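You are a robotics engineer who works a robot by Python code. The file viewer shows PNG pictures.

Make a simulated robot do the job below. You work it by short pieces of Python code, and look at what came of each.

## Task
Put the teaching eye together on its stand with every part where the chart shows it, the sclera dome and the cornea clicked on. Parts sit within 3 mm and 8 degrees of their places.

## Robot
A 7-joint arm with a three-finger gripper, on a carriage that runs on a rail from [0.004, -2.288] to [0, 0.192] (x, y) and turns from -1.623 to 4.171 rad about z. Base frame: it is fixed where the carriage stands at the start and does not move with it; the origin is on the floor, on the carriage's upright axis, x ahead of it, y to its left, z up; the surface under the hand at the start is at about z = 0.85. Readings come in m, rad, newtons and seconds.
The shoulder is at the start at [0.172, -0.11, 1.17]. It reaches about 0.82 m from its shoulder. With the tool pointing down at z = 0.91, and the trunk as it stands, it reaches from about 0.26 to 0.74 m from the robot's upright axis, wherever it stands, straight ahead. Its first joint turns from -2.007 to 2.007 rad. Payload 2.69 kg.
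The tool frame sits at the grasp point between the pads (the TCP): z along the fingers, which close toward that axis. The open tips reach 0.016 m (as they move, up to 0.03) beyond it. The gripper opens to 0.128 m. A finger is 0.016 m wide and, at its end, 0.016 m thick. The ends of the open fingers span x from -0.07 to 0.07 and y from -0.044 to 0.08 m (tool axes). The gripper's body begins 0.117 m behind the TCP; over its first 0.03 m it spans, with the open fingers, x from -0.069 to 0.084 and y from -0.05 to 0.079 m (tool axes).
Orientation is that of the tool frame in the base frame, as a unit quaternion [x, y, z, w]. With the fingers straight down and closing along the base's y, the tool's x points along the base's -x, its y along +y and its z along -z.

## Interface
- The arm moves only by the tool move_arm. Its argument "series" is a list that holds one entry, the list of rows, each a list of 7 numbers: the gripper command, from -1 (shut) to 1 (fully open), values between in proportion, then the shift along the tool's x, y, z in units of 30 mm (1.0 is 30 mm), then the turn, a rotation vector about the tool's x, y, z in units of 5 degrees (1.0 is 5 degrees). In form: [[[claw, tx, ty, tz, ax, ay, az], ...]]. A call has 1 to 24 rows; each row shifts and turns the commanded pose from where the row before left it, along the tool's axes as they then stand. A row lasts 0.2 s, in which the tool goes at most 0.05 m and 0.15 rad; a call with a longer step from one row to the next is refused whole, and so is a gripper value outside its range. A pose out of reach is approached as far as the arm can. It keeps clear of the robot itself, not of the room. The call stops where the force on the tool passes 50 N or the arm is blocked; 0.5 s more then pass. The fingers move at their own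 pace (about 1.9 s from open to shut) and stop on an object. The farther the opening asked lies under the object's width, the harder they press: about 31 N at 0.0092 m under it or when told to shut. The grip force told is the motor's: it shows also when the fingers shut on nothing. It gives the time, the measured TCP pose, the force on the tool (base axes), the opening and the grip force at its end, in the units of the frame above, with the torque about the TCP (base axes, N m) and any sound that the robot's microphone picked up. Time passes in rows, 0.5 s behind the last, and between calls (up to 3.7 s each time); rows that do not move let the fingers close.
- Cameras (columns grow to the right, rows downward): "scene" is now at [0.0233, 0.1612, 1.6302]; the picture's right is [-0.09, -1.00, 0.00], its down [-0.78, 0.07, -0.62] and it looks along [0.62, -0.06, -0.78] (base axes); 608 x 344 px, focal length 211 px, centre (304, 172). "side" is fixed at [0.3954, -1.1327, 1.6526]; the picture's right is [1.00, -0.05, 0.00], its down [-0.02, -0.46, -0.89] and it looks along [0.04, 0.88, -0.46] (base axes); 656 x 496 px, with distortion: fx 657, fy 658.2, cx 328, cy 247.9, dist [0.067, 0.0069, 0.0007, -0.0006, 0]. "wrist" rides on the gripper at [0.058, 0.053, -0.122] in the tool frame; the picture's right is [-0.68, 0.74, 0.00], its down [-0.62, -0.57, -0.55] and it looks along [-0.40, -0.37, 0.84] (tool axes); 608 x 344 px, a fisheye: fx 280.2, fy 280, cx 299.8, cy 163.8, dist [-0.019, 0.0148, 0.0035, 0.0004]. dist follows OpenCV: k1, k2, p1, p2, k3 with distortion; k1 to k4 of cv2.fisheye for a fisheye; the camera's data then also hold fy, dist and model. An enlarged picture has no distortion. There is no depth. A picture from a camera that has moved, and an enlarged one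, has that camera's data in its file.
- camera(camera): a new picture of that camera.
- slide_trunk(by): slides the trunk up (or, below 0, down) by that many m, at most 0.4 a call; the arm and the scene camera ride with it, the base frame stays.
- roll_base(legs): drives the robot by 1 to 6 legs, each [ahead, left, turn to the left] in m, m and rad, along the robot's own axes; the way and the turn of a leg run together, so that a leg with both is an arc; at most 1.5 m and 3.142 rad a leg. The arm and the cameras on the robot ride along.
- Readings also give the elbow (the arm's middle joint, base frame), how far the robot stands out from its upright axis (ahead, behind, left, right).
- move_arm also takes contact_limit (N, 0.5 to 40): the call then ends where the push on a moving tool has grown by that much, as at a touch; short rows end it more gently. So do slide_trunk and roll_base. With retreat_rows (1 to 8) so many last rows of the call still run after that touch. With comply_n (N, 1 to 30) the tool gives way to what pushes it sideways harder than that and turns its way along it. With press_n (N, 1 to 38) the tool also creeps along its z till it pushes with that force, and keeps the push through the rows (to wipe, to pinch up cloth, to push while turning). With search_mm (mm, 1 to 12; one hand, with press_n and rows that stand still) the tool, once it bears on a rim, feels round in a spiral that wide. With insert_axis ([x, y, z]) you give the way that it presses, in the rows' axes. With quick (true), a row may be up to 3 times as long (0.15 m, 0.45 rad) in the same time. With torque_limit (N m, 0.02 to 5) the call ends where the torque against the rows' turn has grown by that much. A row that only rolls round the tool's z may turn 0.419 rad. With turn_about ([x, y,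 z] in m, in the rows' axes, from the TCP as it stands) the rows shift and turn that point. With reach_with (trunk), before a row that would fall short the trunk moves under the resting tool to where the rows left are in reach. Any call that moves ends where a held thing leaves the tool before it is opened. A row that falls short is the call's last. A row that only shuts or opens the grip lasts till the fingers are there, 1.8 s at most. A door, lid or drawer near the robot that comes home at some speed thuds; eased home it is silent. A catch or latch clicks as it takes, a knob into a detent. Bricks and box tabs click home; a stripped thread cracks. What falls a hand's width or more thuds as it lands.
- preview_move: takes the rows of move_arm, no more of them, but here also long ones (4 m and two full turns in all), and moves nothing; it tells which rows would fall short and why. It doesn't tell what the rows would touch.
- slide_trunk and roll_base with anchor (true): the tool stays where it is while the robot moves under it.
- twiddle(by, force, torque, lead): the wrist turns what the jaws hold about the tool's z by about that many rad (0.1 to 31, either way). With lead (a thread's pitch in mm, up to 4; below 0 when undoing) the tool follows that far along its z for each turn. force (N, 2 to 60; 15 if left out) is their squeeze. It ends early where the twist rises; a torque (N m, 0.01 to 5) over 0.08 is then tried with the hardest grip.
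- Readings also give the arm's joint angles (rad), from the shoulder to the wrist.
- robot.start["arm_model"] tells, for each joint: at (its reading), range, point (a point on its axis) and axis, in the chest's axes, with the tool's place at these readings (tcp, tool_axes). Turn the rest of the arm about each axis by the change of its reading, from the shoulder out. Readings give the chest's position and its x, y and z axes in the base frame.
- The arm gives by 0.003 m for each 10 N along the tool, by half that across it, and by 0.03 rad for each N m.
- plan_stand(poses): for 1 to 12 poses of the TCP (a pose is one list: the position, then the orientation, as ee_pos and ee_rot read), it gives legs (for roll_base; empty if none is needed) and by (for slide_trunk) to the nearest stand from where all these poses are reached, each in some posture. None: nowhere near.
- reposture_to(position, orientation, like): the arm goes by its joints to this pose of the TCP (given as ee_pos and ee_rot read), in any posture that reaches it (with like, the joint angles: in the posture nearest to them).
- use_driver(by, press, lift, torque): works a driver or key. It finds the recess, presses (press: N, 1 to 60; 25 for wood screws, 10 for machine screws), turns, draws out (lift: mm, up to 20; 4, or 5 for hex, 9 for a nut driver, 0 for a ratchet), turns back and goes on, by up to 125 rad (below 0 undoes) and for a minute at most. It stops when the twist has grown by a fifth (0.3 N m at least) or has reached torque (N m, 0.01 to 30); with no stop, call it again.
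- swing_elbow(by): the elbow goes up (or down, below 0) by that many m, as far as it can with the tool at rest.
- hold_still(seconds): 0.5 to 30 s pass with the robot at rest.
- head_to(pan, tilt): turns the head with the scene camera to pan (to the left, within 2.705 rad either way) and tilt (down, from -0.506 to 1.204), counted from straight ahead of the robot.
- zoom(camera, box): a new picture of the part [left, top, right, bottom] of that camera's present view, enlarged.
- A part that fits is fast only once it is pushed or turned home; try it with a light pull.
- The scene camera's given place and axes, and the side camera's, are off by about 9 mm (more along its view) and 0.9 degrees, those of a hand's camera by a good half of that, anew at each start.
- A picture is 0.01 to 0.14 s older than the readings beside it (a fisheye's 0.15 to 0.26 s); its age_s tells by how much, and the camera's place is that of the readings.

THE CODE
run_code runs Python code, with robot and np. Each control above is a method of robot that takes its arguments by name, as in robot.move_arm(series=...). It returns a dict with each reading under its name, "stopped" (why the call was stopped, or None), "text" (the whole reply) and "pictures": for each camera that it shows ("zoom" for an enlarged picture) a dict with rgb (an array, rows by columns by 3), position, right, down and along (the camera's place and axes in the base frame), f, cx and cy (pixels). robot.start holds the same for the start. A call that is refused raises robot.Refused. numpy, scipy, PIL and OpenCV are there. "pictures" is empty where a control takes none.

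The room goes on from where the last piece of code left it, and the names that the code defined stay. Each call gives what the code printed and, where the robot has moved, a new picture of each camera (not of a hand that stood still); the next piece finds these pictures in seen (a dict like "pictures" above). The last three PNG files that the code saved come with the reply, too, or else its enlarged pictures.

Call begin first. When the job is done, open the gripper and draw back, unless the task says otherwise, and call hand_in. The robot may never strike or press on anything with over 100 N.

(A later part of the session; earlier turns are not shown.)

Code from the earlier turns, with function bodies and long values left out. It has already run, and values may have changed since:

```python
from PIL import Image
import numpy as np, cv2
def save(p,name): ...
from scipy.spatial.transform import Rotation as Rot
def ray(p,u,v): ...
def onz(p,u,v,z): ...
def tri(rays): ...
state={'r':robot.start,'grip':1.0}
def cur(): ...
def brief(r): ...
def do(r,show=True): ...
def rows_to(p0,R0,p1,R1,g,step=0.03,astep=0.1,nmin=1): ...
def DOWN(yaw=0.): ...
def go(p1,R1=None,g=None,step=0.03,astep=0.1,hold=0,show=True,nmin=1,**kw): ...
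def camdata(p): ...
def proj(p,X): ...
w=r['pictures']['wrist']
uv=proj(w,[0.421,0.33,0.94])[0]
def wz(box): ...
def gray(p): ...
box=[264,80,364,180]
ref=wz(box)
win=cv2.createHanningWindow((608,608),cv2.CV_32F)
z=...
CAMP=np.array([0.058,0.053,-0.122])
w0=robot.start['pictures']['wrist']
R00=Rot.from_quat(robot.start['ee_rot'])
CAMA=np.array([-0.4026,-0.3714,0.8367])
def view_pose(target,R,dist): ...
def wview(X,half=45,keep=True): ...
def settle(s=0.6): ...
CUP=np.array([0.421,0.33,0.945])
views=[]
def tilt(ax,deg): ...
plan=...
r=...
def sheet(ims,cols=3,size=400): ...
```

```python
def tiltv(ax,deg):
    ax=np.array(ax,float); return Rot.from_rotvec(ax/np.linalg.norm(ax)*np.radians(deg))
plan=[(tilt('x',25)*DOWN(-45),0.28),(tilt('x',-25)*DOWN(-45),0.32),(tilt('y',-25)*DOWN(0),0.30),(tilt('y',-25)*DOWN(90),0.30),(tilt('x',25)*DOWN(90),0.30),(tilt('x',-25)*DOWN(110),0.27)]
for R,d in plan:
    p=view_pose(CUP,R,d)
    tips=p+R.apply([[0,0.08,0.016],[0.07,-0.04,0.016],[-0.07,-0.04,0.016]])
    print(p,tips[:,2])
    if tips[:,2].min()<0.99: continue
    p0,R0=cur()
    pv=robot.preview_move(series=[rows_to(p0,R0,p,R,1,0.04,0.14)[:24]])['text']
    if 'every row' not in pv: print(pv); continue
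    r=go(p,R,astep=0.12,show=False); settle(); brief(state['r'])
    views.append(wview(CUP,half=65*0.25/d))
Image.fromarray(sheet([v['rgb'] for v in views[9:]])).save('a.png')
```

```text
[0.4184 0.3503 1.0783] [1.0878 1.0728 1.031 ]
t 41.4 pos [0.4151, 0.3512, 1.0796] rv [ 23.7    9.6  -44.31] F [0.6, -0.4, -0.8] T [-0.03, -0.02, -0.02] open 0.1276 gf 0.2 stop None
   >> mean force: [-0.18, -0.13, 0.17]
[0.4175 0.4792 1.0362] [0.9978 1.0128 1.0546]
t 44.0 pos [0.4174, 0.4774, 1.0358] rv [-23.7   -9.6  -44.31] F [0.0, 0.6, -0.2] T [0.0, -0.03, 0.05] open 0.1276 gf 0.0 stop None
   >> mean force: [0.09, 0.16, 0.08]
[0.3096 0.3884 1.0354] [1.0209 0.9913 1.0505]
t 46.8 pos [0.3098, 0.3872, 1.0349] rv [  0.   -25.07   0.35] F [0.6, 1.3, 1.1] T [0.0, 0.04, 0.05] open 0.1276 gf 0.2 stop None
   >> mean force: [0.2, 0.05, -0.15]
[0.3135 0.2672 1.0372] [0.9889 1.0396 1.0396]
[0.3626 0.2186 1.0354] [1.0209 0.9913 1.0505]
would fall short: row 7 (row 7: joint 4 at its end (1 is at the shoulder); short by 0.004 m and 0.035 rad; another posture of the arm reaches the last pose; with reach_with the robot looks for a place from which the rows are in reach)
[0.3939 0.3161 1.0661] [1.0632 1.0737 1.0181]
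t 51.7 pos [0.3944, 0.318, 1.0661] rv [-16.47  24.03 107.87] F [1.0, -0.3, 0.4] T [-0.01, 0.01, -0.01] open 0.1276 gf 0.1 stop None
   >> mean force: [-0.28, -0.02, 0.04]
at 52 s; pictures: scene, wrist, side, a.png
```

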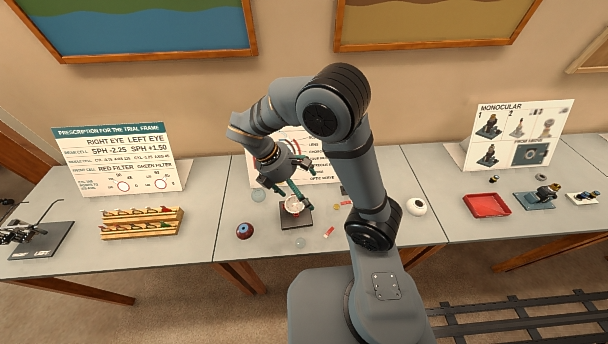

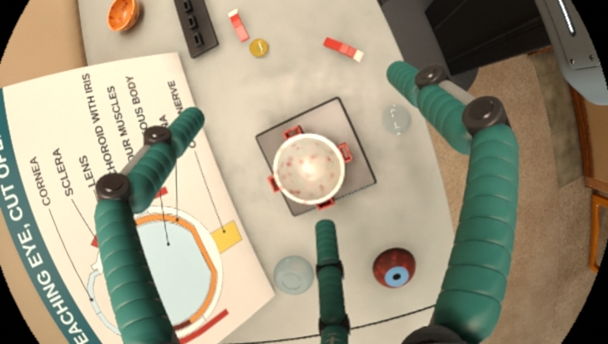

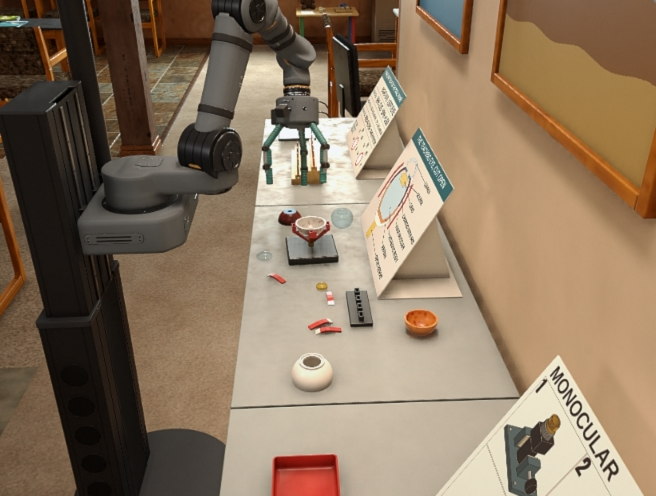

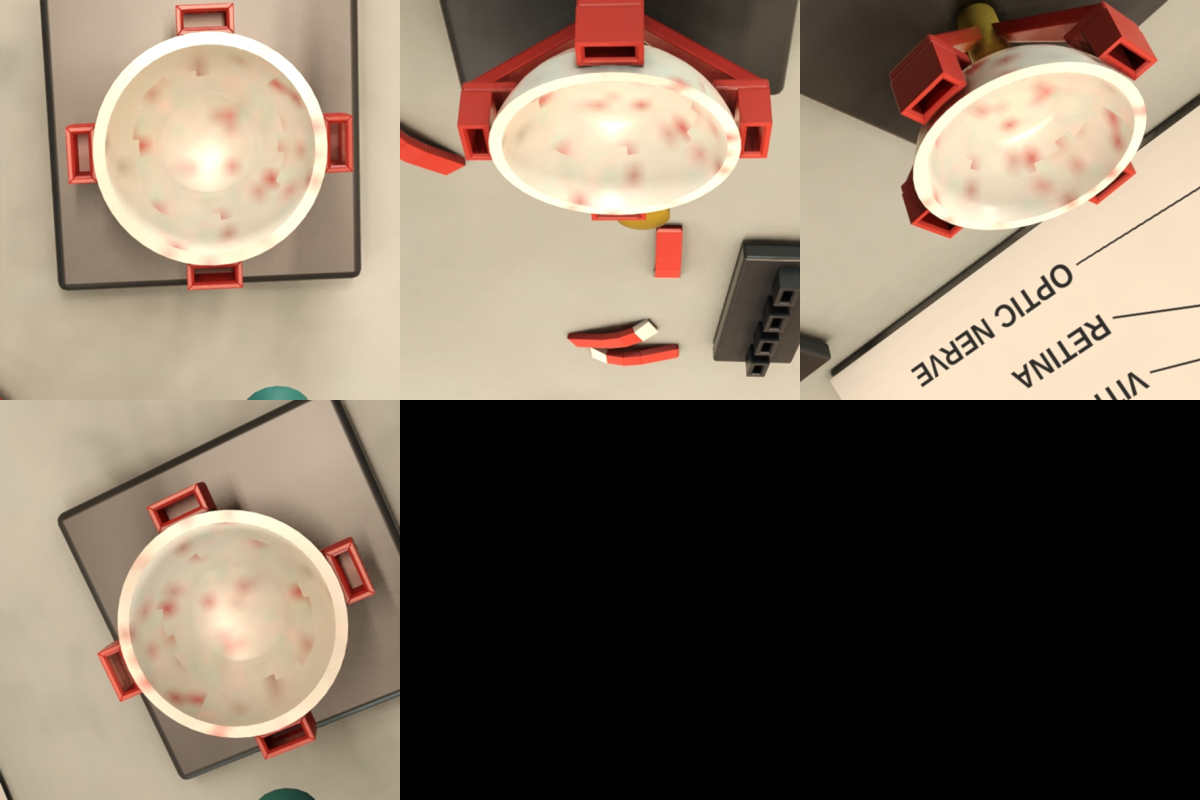

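```python
from scipy.optimize import least_squares
from scipy.ndimage import map_coordinates, gaussian_filter
MC0=R00.inv().apply(np.array([w0['right'],w0['down'],w0['along']])).T   # camera axes in tool frame (columns)
def orth(M):
    u,s,vt=np.linalg.svd(M); return u@vt
# nominal mount from all views
MC0=orth(np.mean([v['ee'][1].as_matrix().T@np.array([v['right'],v['down'],v['along']]).T for v in views],0))
CP0=np.mean([v['ee'][1].inv().apply(v['position']-v['ee'][0]) for v in views],0)
print(MC0,CP0,np.std([v['ee'][1].inv().apply(v['position']-v['ee'][0]) for v in views],0))
def toolpose(v):
    p,R=v['ee']
    Rc=Rot.from_matrix(orth(np.array([v['right'],v['down'],v['along']]).T)@MC0.T)
    Rm=R*Rot.from_rotvec(0.5*(R.inv()*Rc).as_rotvec())
    pc=v['position']-Rm.apply(CP0)
    return 0.5*(p+pc),Rm
CAL=np.zeros(6)
def cam(v,cal=None,dp=None,pose=None):
    cal=CAL if cal is None else cal
    p,R=toolpose(v) if pose is None else pose
    if dp is not None:
        p=p+dp[:3]; R=Rot.from_rotvec(dp[3:])*R
    M=R.as_matrix()@MC0@Rot.from_rotvec(cal[3:]).as_matrix()
    c={k:v[k] for k in v if k in('f','fy','cx','cy','dist','model','rgb')}
    c.update(position=p+R.apply(CP0+cal[:3]),right=M[:,0],down=M[:,1],along=M[:,2])
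    return c
for v in views: v['tp']=toolpose(v)
cen=np.array([(239,150),(248,181),(218,204),(188,193),(240,198),(255,155),(203,139),(173,157),(213,132),(210,148),(215,142),(230,145),(233,223)])*608/400
def f(x):
    return np.concatenate([(proj(cam(v,x[3:],pose=v['tp']),x[:3])[0]-c)/v['f']*250 for v,c in zip(views,cen)]+[x[3:6]/0.005*0.7,x[6:]/0.01*0.7])
s=least_squares(f,np.r_[CUP,np.zeros(6)],x_scale=0.001); print(s.x,np.round(s.fun,2))
CUP=s.x[:3].copy(); CAL=s.x[3:].copy()
def ortho(c,X,half=0.06,n=600,z=None):
    """picture resampled on the level plane through X; right = -y, up = +x"""
    t=(np.arange(n)+0.5)/n*2*half-half
    yy,xx=np.meshgrid(X[1]-t,X[0]-t)
    uv=proj(c,np.stack([xx.ravel(),yy.ravel(),np.full(n*n,X[2])],1)).astype(np.float32)
    return cv2.remap(c['rgb'],uv[:,0].reshape(n,n),uv[:,1].reshape(n,n),cv2.INTER_CUBIC)
Image.fromarray(np.hstack([ortho(cam(views[i]),CUP) for i in (9,12)])).save('a.png')
```

```text
[[-0.6765 -0.6156 -0.4041]
 [ 0.7364 -0.5653 -0.3716]
 [ 0.0003 -0.549   0.8358]] [ 0.0581  0.0536 -0.1221] [0.0012 0.0008 0.0009]
[ 0.4217  0.3417  0.9343 -0.0003 -0.0028 -0.0024  0.0023 -0.0086 -0.0018] [ 0.23 -0.87 -0.62  0.25 -0.07  0.1   0.09  0.94 -0.03  0.07 -1.27 -0.16  0.36  0.33  0.25  0.29 -0.56  0.64  0.59 -0.04  0.54 -0.92  0.77 -0.58 -0.46 -0.09
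 -0.05 -0.4  -0.33  0.16 -0.6  -0.13]
at 52 s; pictures: a.png
```

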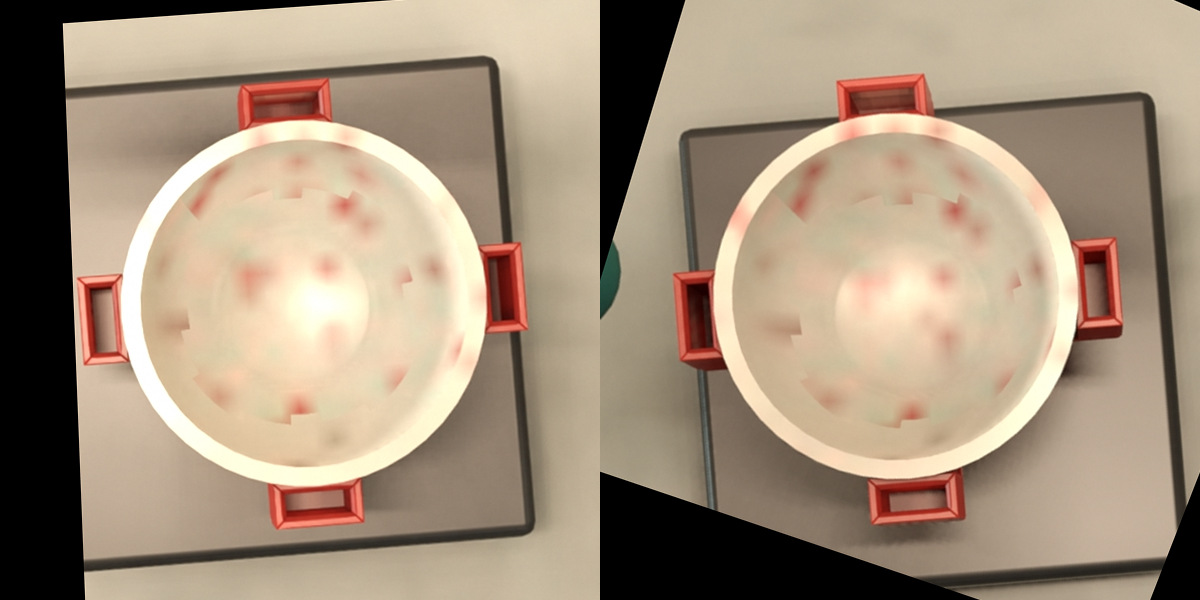

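```python
def edge_search(c,P,T,rng=8,img=None,sign=0,minmag=4):
    """P: Nx3 points, T: Nx3 tangents -> found uv, normals, ok"""
    uv=proj(c,P); t=proj(c,P+T*1e-4)-uv; t/=np.linalg.norm(t,axis=1,keepdims=True)+1e-12
    n=np.stack([t[:,1],-t[:,0]],1)
    if img is None: img=c['rgb'].astype(np.float32)
    if img.ndim==2: img=img[...,None]
    s=np.arange(-rng-2,rng+2.01,0.5)
    prof=0
    for o in(-1.5,0,1.5):
        pts=uv[:,None,:]+s[None,:,None]*n[:,None,:]+o*t[:,None,:]
        prof=prof+np.stack([map_coordinates(img[...,k],[pts[...,1],pts[...,0]],order=1,mode='nearest') for k in range(img.shape[2])],-1)/3
    from scipy.ndimage import gaussian_filter1d
    g=gaussian_filter1d(prof,1.6,axis=1,order=1)*2
    m=np.linalg.norm(g,axis=2) if sign==0 else sign*g.sum(2)
    m[:,:4]=0;m[:,-4:]=0
    k=np.clip(m.argmax(1),1,len(s)-2); i=np.arange(len(P))
    a,b,cc=m[i,k-1],m[i,k],m[i,k+1]
    off=np.clip(0.5*(a-cc)/(a-2*b+cc-1e-9),-1,1)
    d=s[k]+off*0.5
    H,W=img.shape[:2]
    ok=(b>minmag)&(k>4)&(k<len(s)-5)&(uv[:,0]>rng)&(uv[:,0]<W-rng)&(uv[:,1]>rng)&(uv[:,1]<H-rng)
    return uv+d[:,None]*n,n,ok
def circle(C,r,n=60,Rm=None):
    a=np.arange(n)*2*np.pi/n
    P=np.stack([np.cos(a),np.sin(a),0*a],1);T=np.stack([-np.sin(a),np.cos(a),0*a],1)
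    if Rm is not None: P=Rm.apply(P);T=Rm.apply(T)
    return np.array(C)+r*P,T
def seg(a,b,n=6):
    a=np.array(a,float);b=np.array(b,float);t=(np.arange(n)+1)/(n+1)
    return a+t[:,None]*(b-a),np.tile((b-a)/np.linalg.norm(b-a),(n,1))
def cat(L): return np.vstack([l[0] for l in L]),np.vstack([l[1] for l in L])
def draw(c,curves,col=(0,255,0),img=None,k=1):
    img=c['rgb'].copy() if img is None else img
    for u,v in proj(c,curves):
        if abs(u)<5000 and abs(v)<5000: cv2.circle(img,(int(round(u*16)),int(round(v*16))),16*k,col,-1,cv2.LINE_AA,4)
    return img
# stand params: C(3), Ro, Ri, yaw, r1, hw, dz
def stand_model(x,campos):
    C=x[:3];L=[circle(C,x[3]),circle(C,x[4])]
    vis=[np.ones(60,bool),np.ones(60,bool)]
    for k in range(4):
        a=x[5]+k*np.pi/2;e=np.array([np.cos(a),np.sin(a),0]);t=np.array([-e[1],e[0],0]);z=np.array([0,0,x[8]])
        A=C+z+e*x[6]+t*x[7];B=C+z+e*x[6]-t*x[7]
        L+=[seg(A,B,8),seg(A,A-e*0.006,4),seg(B,B-e*0.006,4)]
        # only silhouette edges (side face turned away from the camera)
        vis+=[np.full(8,(campos-A)@e<0),np.full(4,(campos-A)@t<0),np.full(4,(campos-B)@t>0)]
    P,T=cat(L);return P,T,np.concatenate(vis)
xs=np.r_[CUP,0.0364,0.0326,np.radians(4.2),0.0455,0.0088,-0.004]
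dps=np.zeros((len(views),6))
for it,rng in enumerate([9,6,4,3]):
    obs=[]
    for v,dp in zip(views,dps):
        c=cam(v,CAL,dp,v['tp']);P,T,vis=stand_model(xs,c['position'])
        uv,n,ok=edge_search(c,P,T,rng); ok&=vis
        if it==0: ok[60:120]=False
        obs.append((uv,n,ok))
    def f(x):
        res=[]
        for i,v in enumerate(views):
            dp=x[15+6*i:21+6*i];c=cam(v,x[9:15],dp,v['tp']);P,T,_=stand_model(x[:9],c['position'])
            uv,n,ok=obs[i];r=((proj(c,P)-uv)*n).sum(1)[ok]/0.7
            res+=[np.sign(r)*np.sqrt(np.log1p(r*r)),dp[:3]/0.0005,dp[3:]/0.0015]
        res+=[x[9:12]/0.004,x[12:15]/0.008,(x[:9]-xs)/0.05]
        return np.concatenate(res)
    s=least_squares(f,np.r_[xs,CAL,dps.ravel()],x_scale=0.001,max_nfev=25)
    xs=s.x[:9];CAL=s.x[9:15];dps=s.x[15:].reshape(-1,6)
    print(np.round(xs,5),np.round(CAL,5),s.cost,dps.std(0))
cov=np.linalg.inv(s.jac.T@s.jac);print(np.sqrt(np.diag(cov))[:15]*1000)
ims=[]
for i in(0,3,7,9,10,11):
    c=cam(views[i],CAL,dps[i],views[i]['tp']);ims.append(draw(c,stand_model(xs,c['position'])[0]))
Image.fromarray(sheet(ims,3,500)).save('a.png')
```

```text
[ 0.4218  0.3421  0.9334  0.0374  0.0326  0.0523  0.0461  0.0085 -0.0029] [ 0.0034  0.0007 -0.006  -0.0021 -0.0086  0.012 ] 1050.5280954732339 [0.0005 0.0005 0.0005 0.001  0.0008 0.0005]
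[ 0.4218  0.3421  0.9329  0.0375  0.0336  0.0711  0.0462  0.0091 -0.0028] [ 0.0044  0.0011 -0.0053 -0.0054 -0.0069  0.007 ] 831.0941164360219 [0.0005 0.0007 0.0007 0.0009 0.0007 0.0008]
[ 0.4217  0.3421  0.9326  0.0375  0.0336  0.0723  0.0461  0.0091 -0.0028] [ 0.0042  0.001  -0.0045 -0.0057 -0.0071  0.0063] 480.4685999762635 [0.0006 0.0008 0.0007 0.0008 0.0006 0.0009]
[ 0.4217  0.3421  0.9326  0.0375  0.0336  0.0719  0.0461  0.0091 -0.0028] [ 0.0042  0.001  -0.0045 -0.0057 -0.0069  0.0067] 319.04621681198074 [0.0006 0.0008 0.0007 0.0009 0.0006 0.001 ]
[0.1555 0.156  0.6328 0.1459 0.1304 2.8697 0.1836 0.0427 0.054  0.5566 0.5488 1.1377 0.8117 1.7708 2.4273]
at 52 s; pictures: a.png
```

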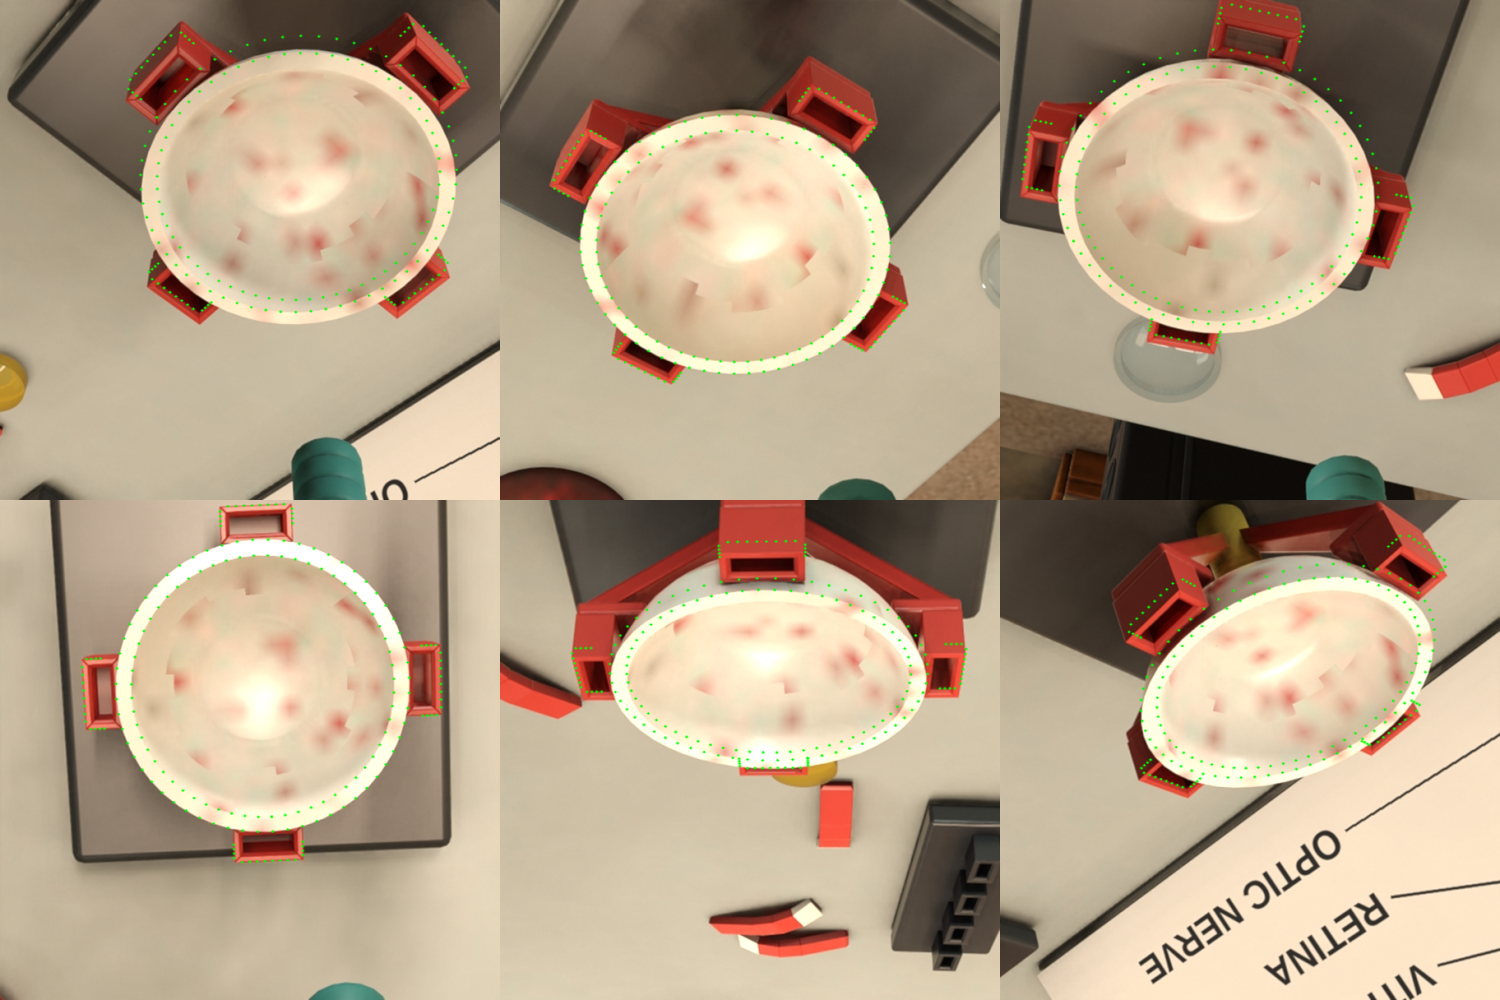

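```python
def rob(r): return np.sign(r)*np.sqrt(np.log1p(r*r))
xs=np.r_[CUP,0.0364,0.0326,np.radians(4.15),0.0450,0.0088,-0.003]
CAL=np.array([-0.0003,-0.0028,-0.0024,0.0023,-0.0086,-0.0018])
def stand_obs(v,c,rng,first=False):
    P,T,vis=stand_model(xs,c['position'])
    G=v['rgb'][...,1].astype(np.float32)
    uv,n,ok=edge_search(c,P,T,rng)
    u0,n0,_=edge_search(c,P[:60],T[:60],1)
    sg=-np.sign(((proj(c,P[:60])-proj(c,xs[:3]))*n0).sum(1).mean())
    a,b,o=edge_search(c,P[:60],T[:60],rng,G,sign=sg); uv[:60]=a;ok[:60]=o
    a,b,o=edge_search(c,P[60:120],T[60:120],rng,G,sign=-sg,minmag=2); uv[60:120]=a;ok[60:120]=o
    # near side of the outer rim is no silhouette in oblique views
    rad=(P[:60]-xs[:3])/xs[3]; vd=c['position']-P[:60]; vd/=np.linalg.norm(vd,axis=1,keepdims=True)
    nrm=rad*0.98+np.array([0,0,-0.2])
    ok[:60]&=((nrm*vd).sum(1)<0.1)
    ok&=vis
    if first: ok[60:]=False
    return uv,n,ok
dps=np.zeros((len(views),6))
for i,v in enumerate(views):
    for it,rng in enumerate([14,8,5]):
        c=cam(v,CAL,dps[i],v['tp']);uv,n,ok=stand_obs(v,c,rng,it==0)
        def f(dp):
            c=cam(v,CAL,dp,v['tp']);P=stand_model(xs,c['position'])[0]
            return np.r_[rob(((proj(c,P)-uv)*n).sum(1)[ok]/(4,2,1)[it]),dp[:3]/0.004,dp[3:]/0.003]
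        dps[i]=least_squares(f,dps[i],x_scale=0.001).x
    print(i,dps[i]*1000,ok.sum())
for it,rng in enumerate([4,3,3]):
    obs=[stand_obs(v,cam(v,CAL,dp,v['tp']),rng) for v,dp in zip(views,dps)]
    def f(x):
        res=[]
        for i,v in enumerate(views):
            dp=x[15+6*i:21+6*i];c=cam(v,x[9:15],dp,v['tp']);P,T,_=stand_model(x[:9],c['position'])
            uv,n,ok=obs[i];r=((proj(c,P)-uv)*n).sum(1)[ok]/0.7
            res+=[rob(r),dp[:3]/0.0007,dp[3:]/0.0015]
        res+=[x[9:12]/0.004,x[12:15]/0.008,(x[:9]-xs)/0.05]
        return np.concatenate(res)
    s=least_squares(f,np.r_[xs,CAL,dps.ravel()],x_scale=0.001,max_nfev=25)
    xs=s.x[:9];CAL=s.x[9:15];dps=s.x[15:].reshape(-1,6)
    print(xs*1000,CAL*1000,s.cost,dps.std(0)*1000,sum(o[2].sum() for o in obs))
cov=np.linalg.inv(s.jac.T@s.jac);print(np.sqrt(np.diag(cov))[:15]*1000)
ims=[]
for i in range(1,13):
    c=cam(views[i],CAL,dps[i],views[i]['tp']);ims.append(draw(c,stand_model(xs,c['position'])[0]))
Image.fromarray(sheet(ims,4,400)).save('a.png')
```

```text
0 [-3.006   2.936  -0.6812  1.1582 -6.1861 -4.6727] 138
1 [-2.9167 -1.4676 -0.5755  6.6487 -2.4525 -4.2428] 141
2 [-0.9022 -3.9179 -0.0779  6.391   1.2021 -4.3081] 143
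3 [ 1.0131 -1.8973 -1.918   4.2269  6.2182 -5.8248] 131
4 [-0.8208 -0.9929 -3.5338  7.0301 -0.9657 -4.769 ] 127
5 [-2.5424 -0.0868 -2.9606  1.0839 -5.6039 -4.7151] 128
6 [ 0.854   3.1179 -0.7041 -4.3772 -1.7615 -5.816 ] 142
7 [ 2.8551  0.4352 -0.8343 -3.5811  2.793  -5.1564] 141
8 [-0.4325  1.2091 -3.3153 -5.6488 -1.8478 -4.0894] 133
9 [ 0.6511  0.8032 -1.1491 -0.68   -0.5583 -3.9382] 158
10 [ 0.6969  0.7059 -4.9562 -5.1227 -5.2651 -2.6727] 124
11 [-0.7708  2.1807 -3.2986  1.1665 -7.0202 -4.0936] 122
12 [-0.4328 -0.9255 -0.8725  2.3303  1.8566 -4.6151] 156
[421.8194 342.1415 936.0688  37.7268  33.7573  75.3357  46.418    9.1609  -3.0061] [ 6.6638  2.5219 -9.3246 -5.6551 -5.5186  3.4854] 199.44027223184702 [0.4879 0.5359 0.446  0.5694 0.4164 0.8314] 1781
[421.8225 342.1342 936.0739  37.7229  33.7555  75.2131  46.4148   9.1624  -3.0073] [ 6.6519  2.5351 -9.2942 -5.7321 -5.5825  3.5543] 160.14168115618585 [0.4881 0.5423 0.4442 0.548  0.4401 0.9931] 1753
[421.8225 342.134  936.0743  37.7227  33.7553  75.2033  46.4146   9.1624  -3.0072] [ 6.6494  2.5367 -9.2935 -5.7319 -5.5933  3.5643] 160.22413682281444 [0.4881 0.5424 0.4444 0.5474 0.4383 0.9943] 1753
[0.2088 0.2111 0.84   0.1862 0.1666 2.4873 0.2298 0.0488 0.0367 0.651  0.6237 1.4705 0.6574 1.5878 2.0579]
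at 52 s; pictures: a.png
```

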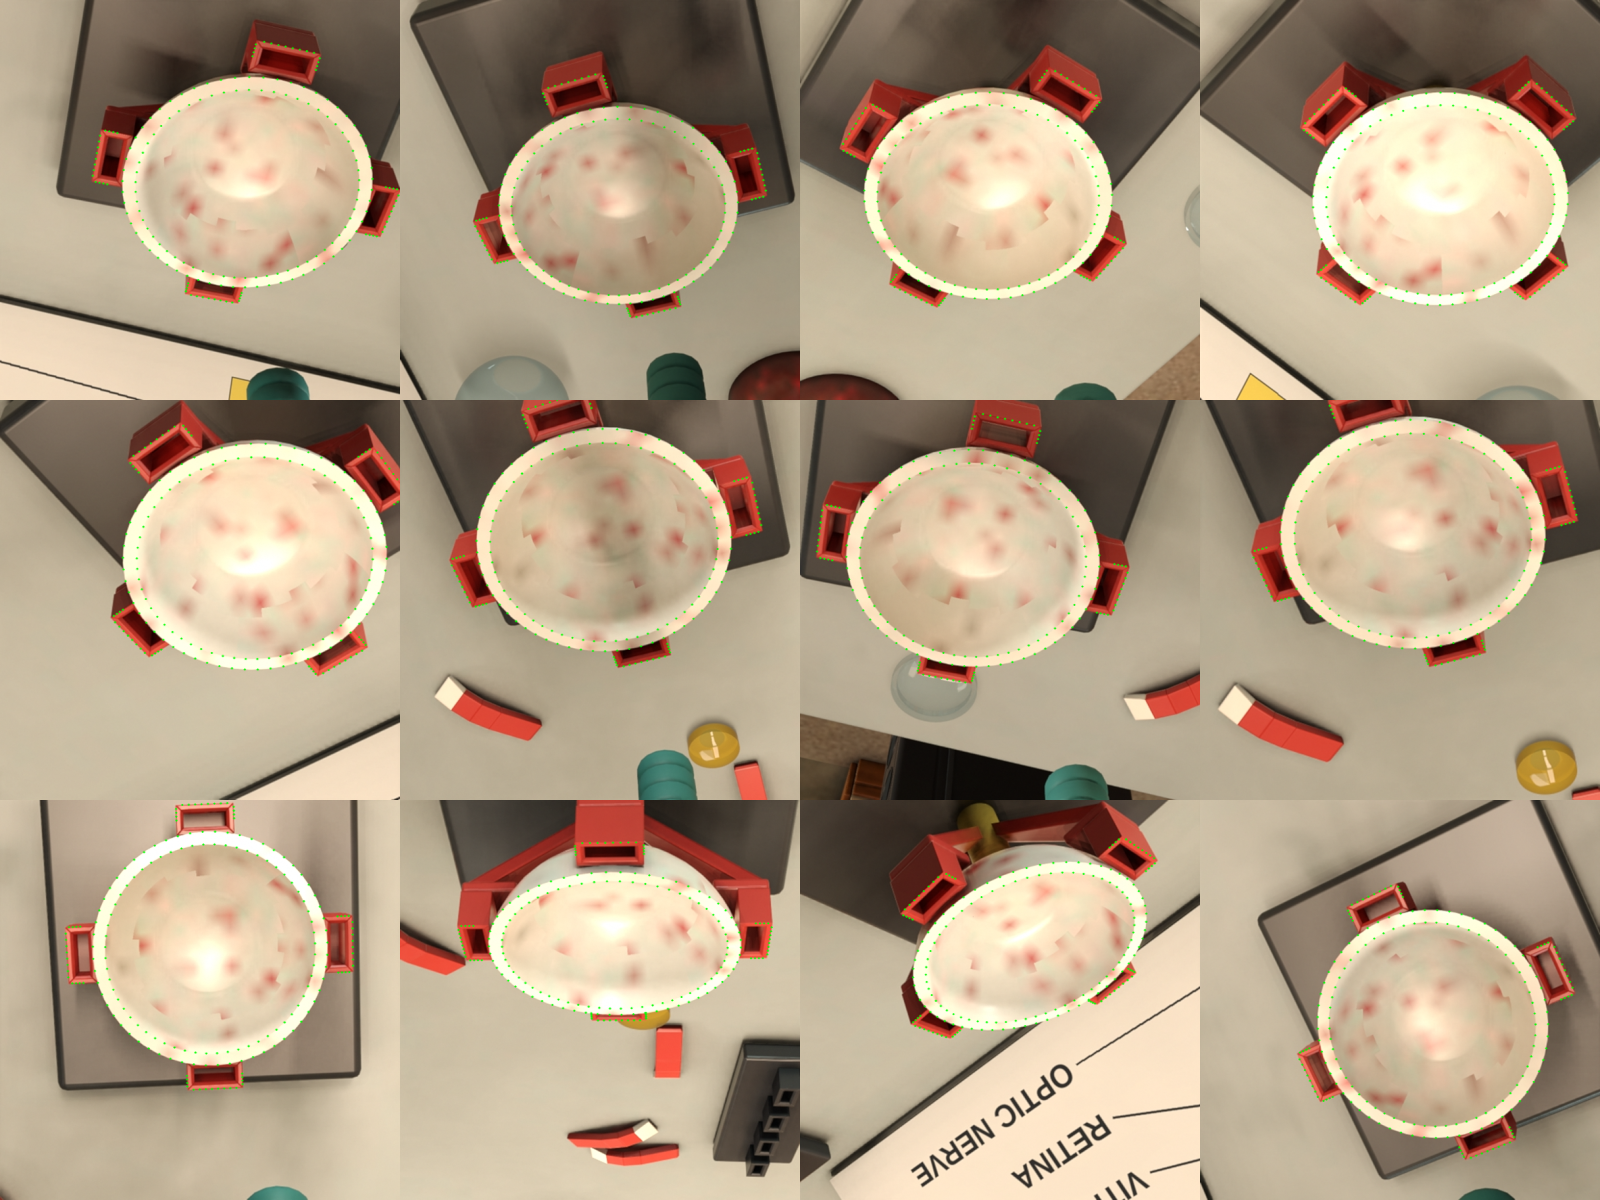

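```python
obs=[stand_obs(v,cam(v,CAL,dp,v['tp']),3) for v,dp in zip(views,dps)]
def mk(usef):
    def f(x):
        res=[]
        for i,v in enumerate(views):
            dp=x[16+6*i:22+6*i];c=cam(v,x[9:15],dp,v['tp']);c['f']=c['f']*(1+x[15]);P,T,_=stand_model(x[:9],c['position'])
            uv,n,ok=obs[i];r=((proj(c,P)-uv)*n).sum(1)[ok]/0.5
            res+=[rob(r),dp[:3]/0.0006,dp[3:]/0.0012]
        res+=[x[9:12]/0.012,x[12:15]/0.012,[x[15]/(0.02 if usef else 1e-5)]]
        return np.concatenate(res)
    return f
for usef in(1,0):
    s=least_squares(mk(usef),np.r_[xs,CAL,0,dps.ravel()],x_scale=0.001,max_nfev=25)
    cov=np.linalg.inv(s.jac.T@s.jac);print(s.x[:16]*1000,s.cost,'\n sd',np.sqrt(np.diag(cov))[:16]*1000)
xs=s.x[:9];CAL=s.x[9:15];dps=s.x[16:].reshape(-1,6)
go([0.40,0.25,1.08],DOWN(45),astep=0.12)
go([0.40,0.0,1.0],DOWN(0),astep=0.12)
fing=[]
for g in(1,0.3,-0.3,-0.6,-1):
    state['grip']=g
    r=do(robot.move_arm(series=[[[g,0,0,0,0,0,0]]*2])); settle()
    sv=robot.camera(camera='side')['pictures']['side']; uv=proj(sv,cur()[0])[0]
    zs=robot.zoom(camera='side',box=[uv[0]-60,uv[1]-65,uv[0]+60,uv[1]+25])['pictures']['zoom']
    zw=wview(cur()[0],half=130 if g>0 else 70)
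    fing.append((g,state['r']['opening'],zs,zw))
Image.fromarray(sheet([x[2]['rgb'] for x in fing],3,500)).save('a.png')
Image.fromarray(sheet([x[3]['rgb'] for x in fing],3,500)).save('b.png')
```

```text
[421.832  342.272  936.603   38.3755  34.3431  75.3806  47.2427   9.3134  -3.0772   7.2367   3.0591 -11.1959  -5.652   -5.7925   3.4345 -11.7104] 238.78963461761862 
 sd [0.1783 0.1864 0.7347 0.2788 0.249  2.0451 0.3491 0.0635 0.0356 0.5777 0.5499 1.3569 0.5091 1.2966 1.6924 5.7969]
[421.8274 342.1821 936.5683  37.9363  33.9515  75.0283  46.6867   9.2214  -3.0345   7.2458   3.1298 -11.1569  -5.6199  -5.7724   3.7132  -0.    ] 240.4469264203098 
 sd [0.1783 0.1811 0.7346 0.1691 0.1514 2.0408 0.2086 0.0433 0.0285 0.5777 0.5494 1.3568 0.5095 1.2965 1.6884 0.01  ]
t 54.3 pos [0.4013, 0.2488, 1.0808] rv [ 0.    0.12 45.03] F [-0.6, 0.4, -0.1] T [0.05, 0.02, -0.01] open 0.1276 gf 0.0 stop None
   >> joints allow a turn about the tool's z of: [4.014, -2.443]
   err mm [ 1.3 -1.2  0.8] deg [-0.04  0.11  0.03] q [0.454, -1.079, 0.028, 2.21, -0.283, 1.059, -0.442]
t 56.6 pos [0.4, -0.0009, 0.9989] rv [ 0.23  0.11 -0.11] F [0.6, -0.7, 0.5] T [0.0, 0.02, -0.01] open 0.1276 gf 0.0 stop None
   >> joints allow a turn about the tool's z of: [3.665, -2.618]
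   err mm [ 0.  -0.9 -1.1] deg [ 0.23  0.11 -0.11] q [0.925, -0.73, 0.23, 2.37, -0.154, 0.627, -0.356]
t 57.0 pos [0.3996, -0.0004, 0.999] rv [ 0.   -0.11  0.  ] F [-0.3, 0.0, 0.2] T [-0.02, 0.01, 0.01] open 0.1276 gf 0.0 stop None
   >> mean force: [0.08, 0.04, -0.11]
   >> joints allow a turn about the tool's z of: [3.665, -2.618]
t 58.8 pos [0.3999, 0.0001, 1.0011] rv [ 0.   -0.11  0.  ] F [-0.3, -0.7, 0.4] T [0.03, 0.03, 0.01] open 0.0838 gf 0.1 stop None
   >> mean force: [0.12, -0.06, -0.02]
   >> joints allow a turn about the tool's z of: [3.665, -2.618]
t 60.6 pos [0.3999, 0.0001, 1.0011] rv [ 0.   -0.11  0.  ] F [-0.5, -0.2, -0.5] T [-0.03, -0.01, 0.0] open 0.0443 gf 0.1 stop None
   >> mean force: [-0.15, 0.02, 0.04]
   >> joints allow a turn about the tool's z of: [3.665, -2.618]
t 62.2 pos [0.3999, 0.0001, 1.0011] rv [ 0.   -0.11  0.  ] F [0.1, -0.3, -0.1] T [0.0, -0.01, -0.02] open 0.0256 gf 0.1 stop None
   >> mean force: [-0.05, 0.07, -0.11]
   >> joints allow a turn about the tool's z of: [3.665, -2.618]
t 63.8 pos [0.3999, 0.0001, 1.0011] rv [ 0.   -0.11  0.  ] F [0.0, 0.5, -0.2] T [-0.03, -0.03, 0.01] open 0.0024 gf 30.6 stop None
   >> mean force: [-0.11, 0.07, 0.03]
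   >> joints allow a turn about the tool's z of: [3.665, -2.618]
at 64 s; pictures: scene, wrist, side, a.png, b.png
```

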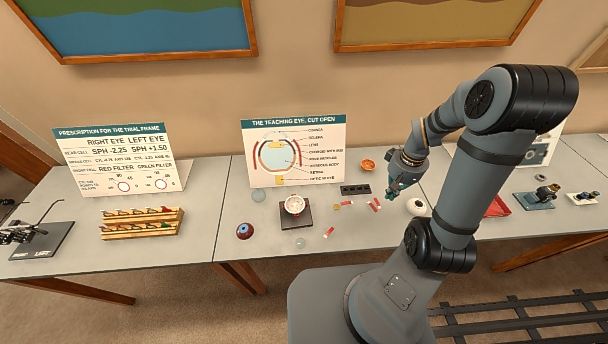

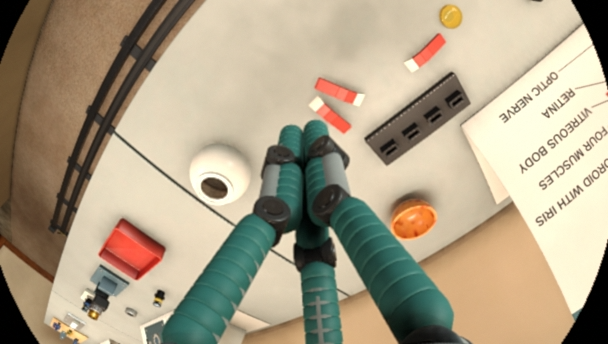

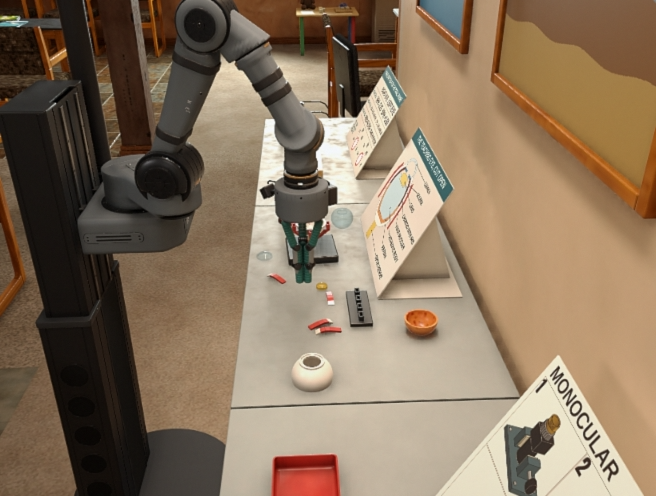

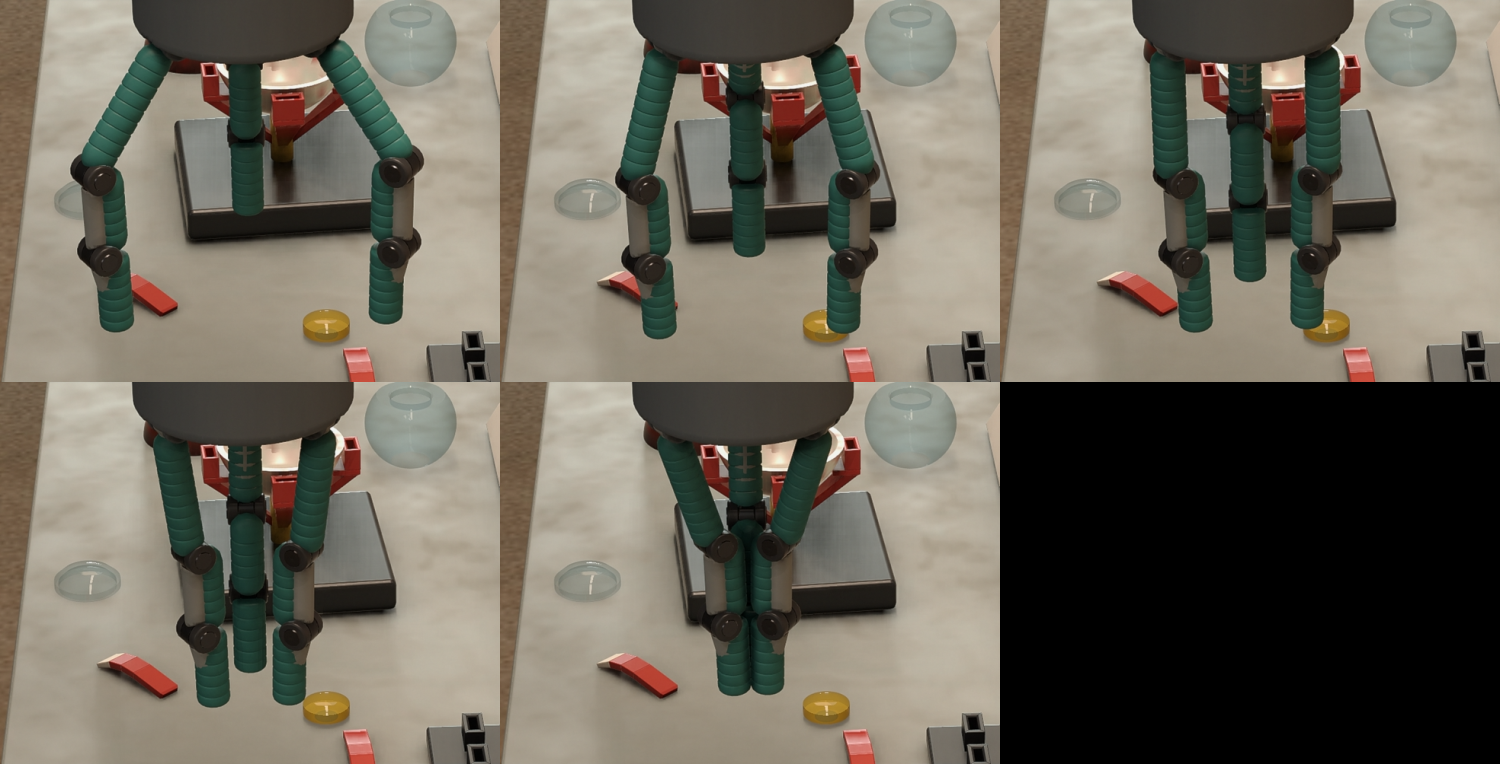

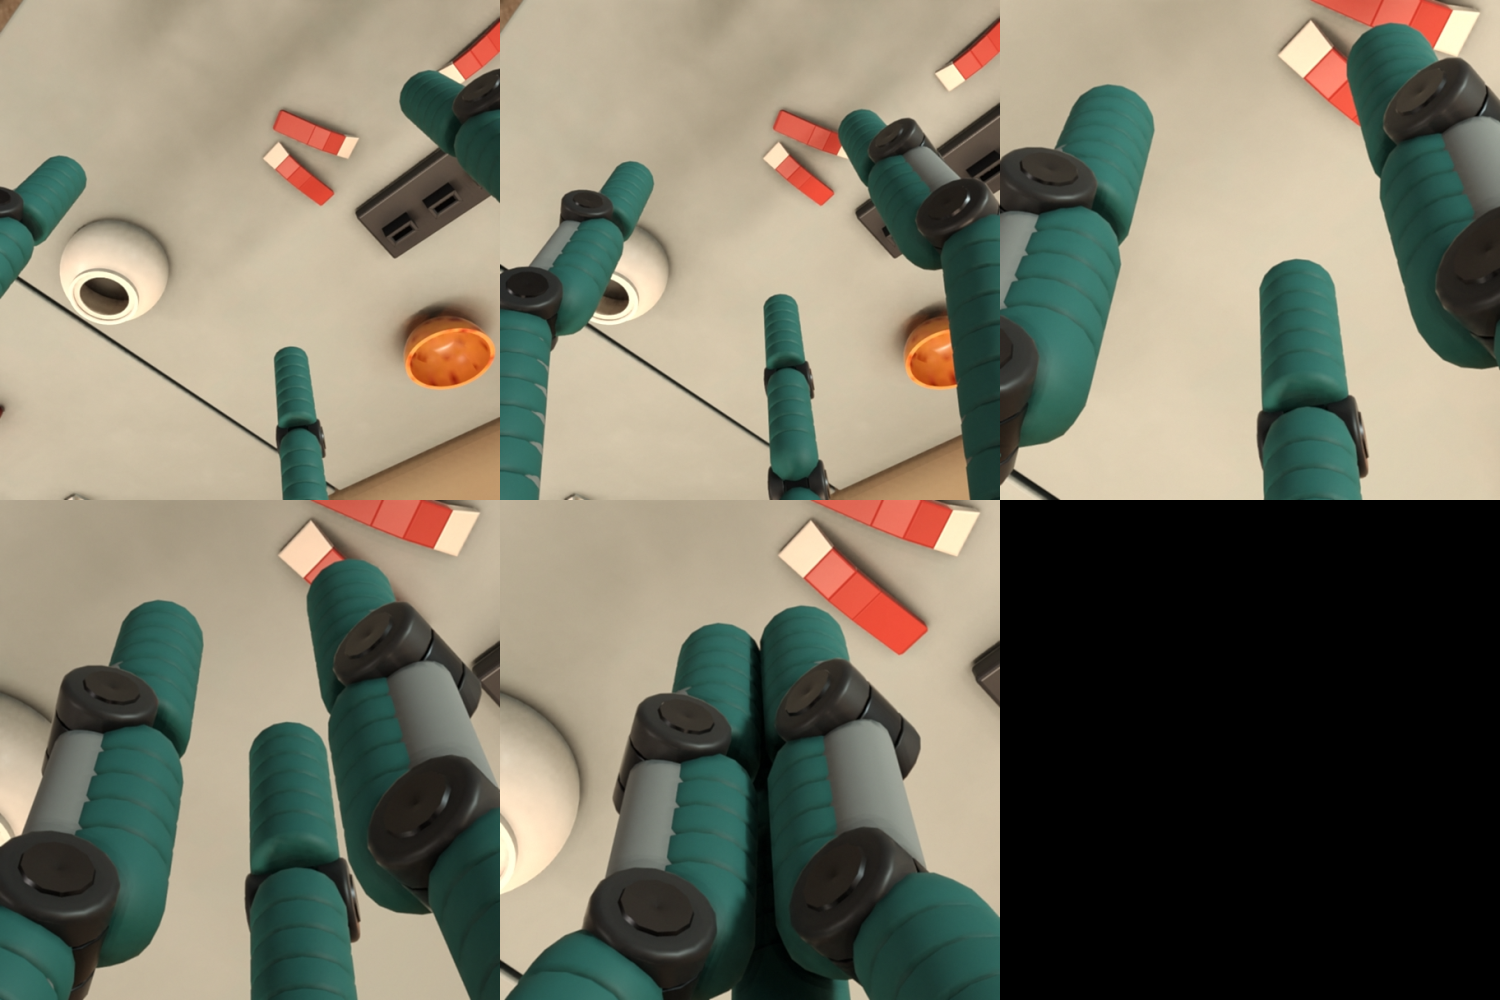

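```python
ID=(np.zeros(3),Rot.identity())
def tcam(v,cal=None): return cam(v,cal,None,ID)   # camera in the tool frame
FA=np.radians([90,210,330])
def fcent(op): return np.stack([np.cos(FA),np.sin(FA),0*FA],1)*(op/2+0.008)
def fing_model(op,tz,cp,rf=0.008):
    L=[]
    for c0 in fcent(op):
        d=c0-cp;d[2]=0;D=np.linalg.norm(d);d/=D;t=np.array([-d[1],d[0],0])
        al=np.arcsin(rf/D)
        for s_ in(1,-1):
            b=c0+rf*(s_*t*np.cos(al)-d*np.sin(al))
            L.append(seg(b+[0,0,tz-0.004],b+[0,0,tz-0.02],6))
        a=np.radians(np.linspace(-50,50,9));e=-np.cos(a)[:,None]*d+np.sin(a)[:,None]*t
        L.append((c0+[0,0,tz]+rf*e,np.cross([0,0,1],e)))
    return cat(L)
ims=[]
for (g,op,zs,zw),tz in zip(fing,[0.016,0.027,0.030,0.029,0.026]):
    c=tcam(zw);P,T=fing_model(op,tz,c['position'])
    im=draw(c,P); c0=tcam(zw,np.zeros(6)); im=draw(c0,fing_model(op,tz,c0['position'])[0],(255,0,255),im)
    ims.append(im)
Image.fromarray(sheet(ims[1:],2,608)).save('a.png')
```

```text
at 64 s; pictures: a.png
```

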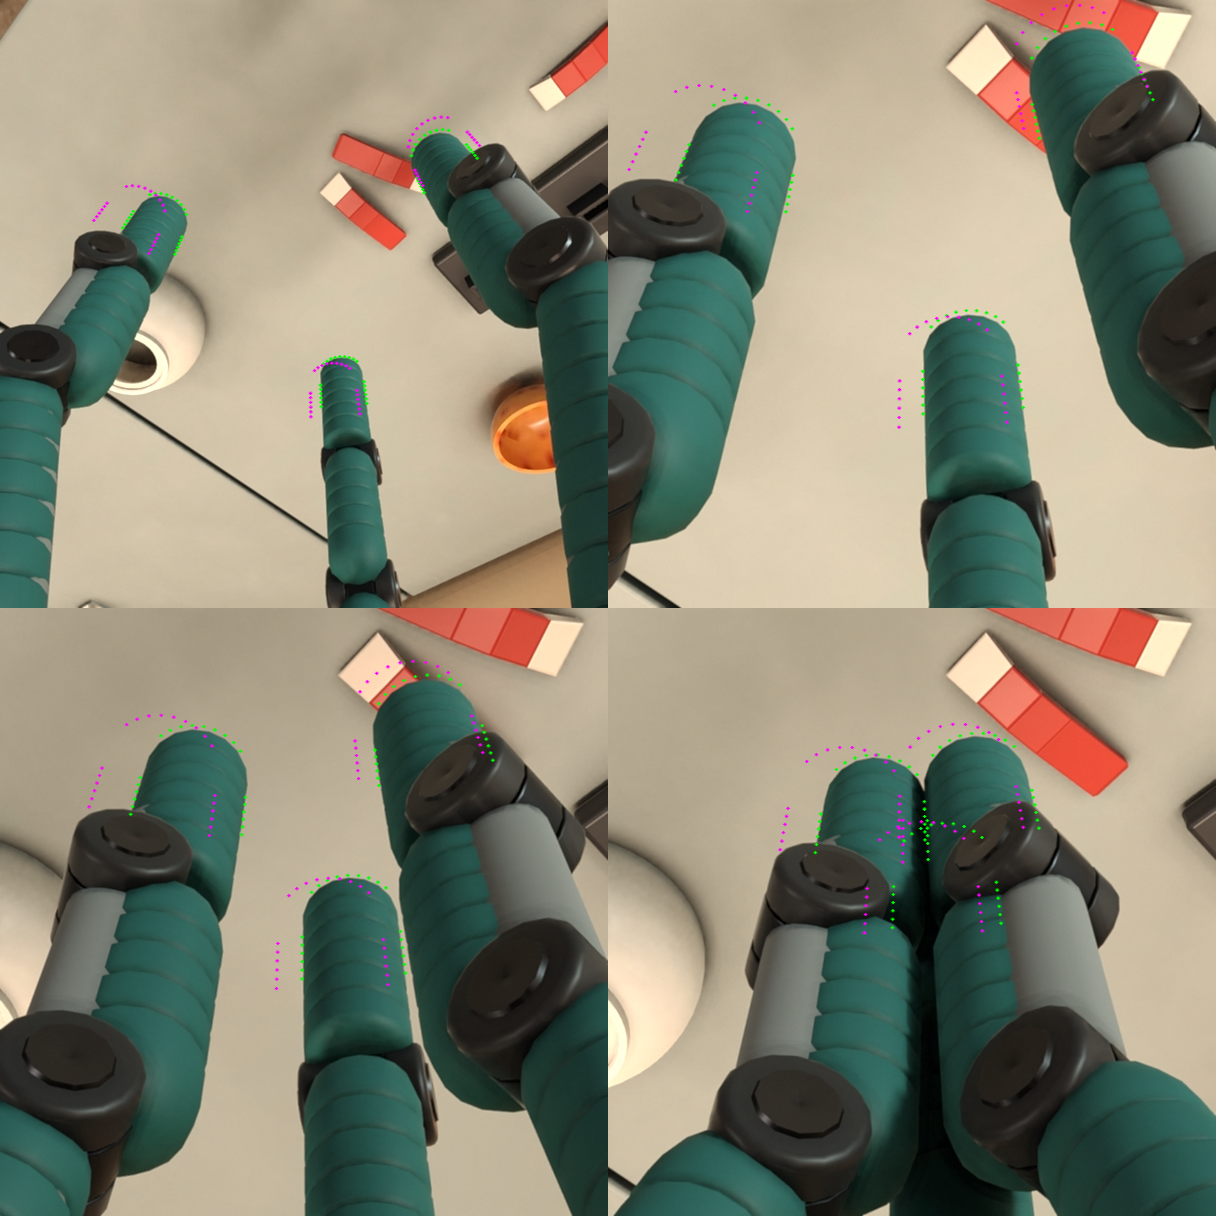

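```python
def tipz(op): return float(np.interp(op,[0.0024,0.0256,0.0443,0.06,0.0838,0.105,0.1276],[0.026,0.029,0.030,0.0297,0.027,0.0225,0.016]))
def gcmd(op): return float(np.clip(op/0.064-1,-1,1))
def grip(g,n=2):
    state['grip']=g
    return do(robot.move_arm(series=[[[float(g),0,0,0,0,0,0]]*n]))
def reach_ok(p,R):
    p0,R0=cur()
    t=robot.preview_move(series=[rows_to(p0,R0,p,R,state['grip'],0.04,0.14)[:24]])['text']
    if 'every row' not in t: print(t)
    return 'every row' in t
V={}
def look(names,R,dist,target,size=0.06,sizes={}):
    p=view_pose(target,R,dist)
    if not reach_ok(p,R): return
    r=go(p,R,astep=0.14,step=0.04,show=False)
    if r['stopped']: brief(r)
    settle()
    for n in names: snap(n,sizes.get(n,size))
def snap(n,size=0.06):
    p,R=cur(); d=np.linalg.norm(p+R.apply(CAMP)-POS[n])
    v=wview(POS[n],half=max(25,size/d*280)); v['tp']=toolpose(v); V.setdefault(n,[]).append(v); return v
POS={'ret':np.array([0.637,-0.005,0.87]),'scl':np.array([0.409,-0.146,0.875]),'lens':np.array([0.44,0.173,0.855]),'iris':np.array([0.3655,0.528,0.87]),'cor':np.array([0.303,0.329,0.855]),'vit':np.array([0.507,0.486,0.88])}
c=cam(fing[0][3])
for n,uv in {'m1':(315*1.216,135*1.216),'m2':(298*1.216,173*1.216)}.items(): POS[n]=onz(c,*uv,0.855)
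POS['m3']=np.array([0.448,0.125,0.855]);POS['m4']=np.array([0.335,0.215,0.855]);POS['rack']=np.array([0.515,0.06,0.865])
print(POS)
grip(1)
sz={'m1':0.04,'m2':0.04,'m3':0.04,'m4':0.04,'lens':0.025,'cor':0.03,'rack':0.07,'ret':0.05,'scl':0.055,'iris':0.05,'vit':0.05}
look(['scl'],DOWN(-45),0.27,POS['scl'],sizes=sz)
look(['scl'],DOWN(45),0.27,POS['scl'],sizes=sz)
look(['m1','m2','rack'],DOWN(45),0.26,POS['m1']+[0.02,0,0],sizes=sz)
look(['ret'],DOWN(45),0.27,POS['ret']+[-0.02,-0.02,0],sizes=sz)
look(['ret'],DOWN(110),0.27,POS['ret']+[-0.02,-0.02,0],sizes=sz)
Image.fromarray(sheet([v['rgb'] for n in V for v in V[n]],4,400)).save('a.png')
```

```text
{'ret': array([ 0.637, -0.005,  0.87 ]), 'scl': array([ 0.409, -0.146,  0.875]), 'lens': array([0.44 , 0.173, 0.855]), 'iris': array([0.3655, 0.528 , 0.87  ]), 'cor': array([0.303, 0.329, 0.855]), 'vit': array([0.507, 0.486, 0.88 ]), 'm1': array([0.4329, 0.022 , 0.855 ]), 'm2': array([ 0.4454, -0.0022,  0.855 ]), 'm3': array([0.448, 0.125, 0.855]), 'm4': array([0.335, 0.215, 0.855]), 'rack': array([0.515, 0.06 , 0.865])}
t 66.6 pos [0.3999, 0.0, 1.0011] rv [ 0.   -0.11  0.  ] F [0.0, -0.4, -1.2] T [0.03, 0.03, 0.0] open 0.1278 gf 0.1 stop None
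   >> mean force: [-0.04, 0.17, 0.14]
   >> joints allow a turn about the tool's z of: [3.665, -2.618]
at 79 s; pictures: scene, wrist, side, a.png
```

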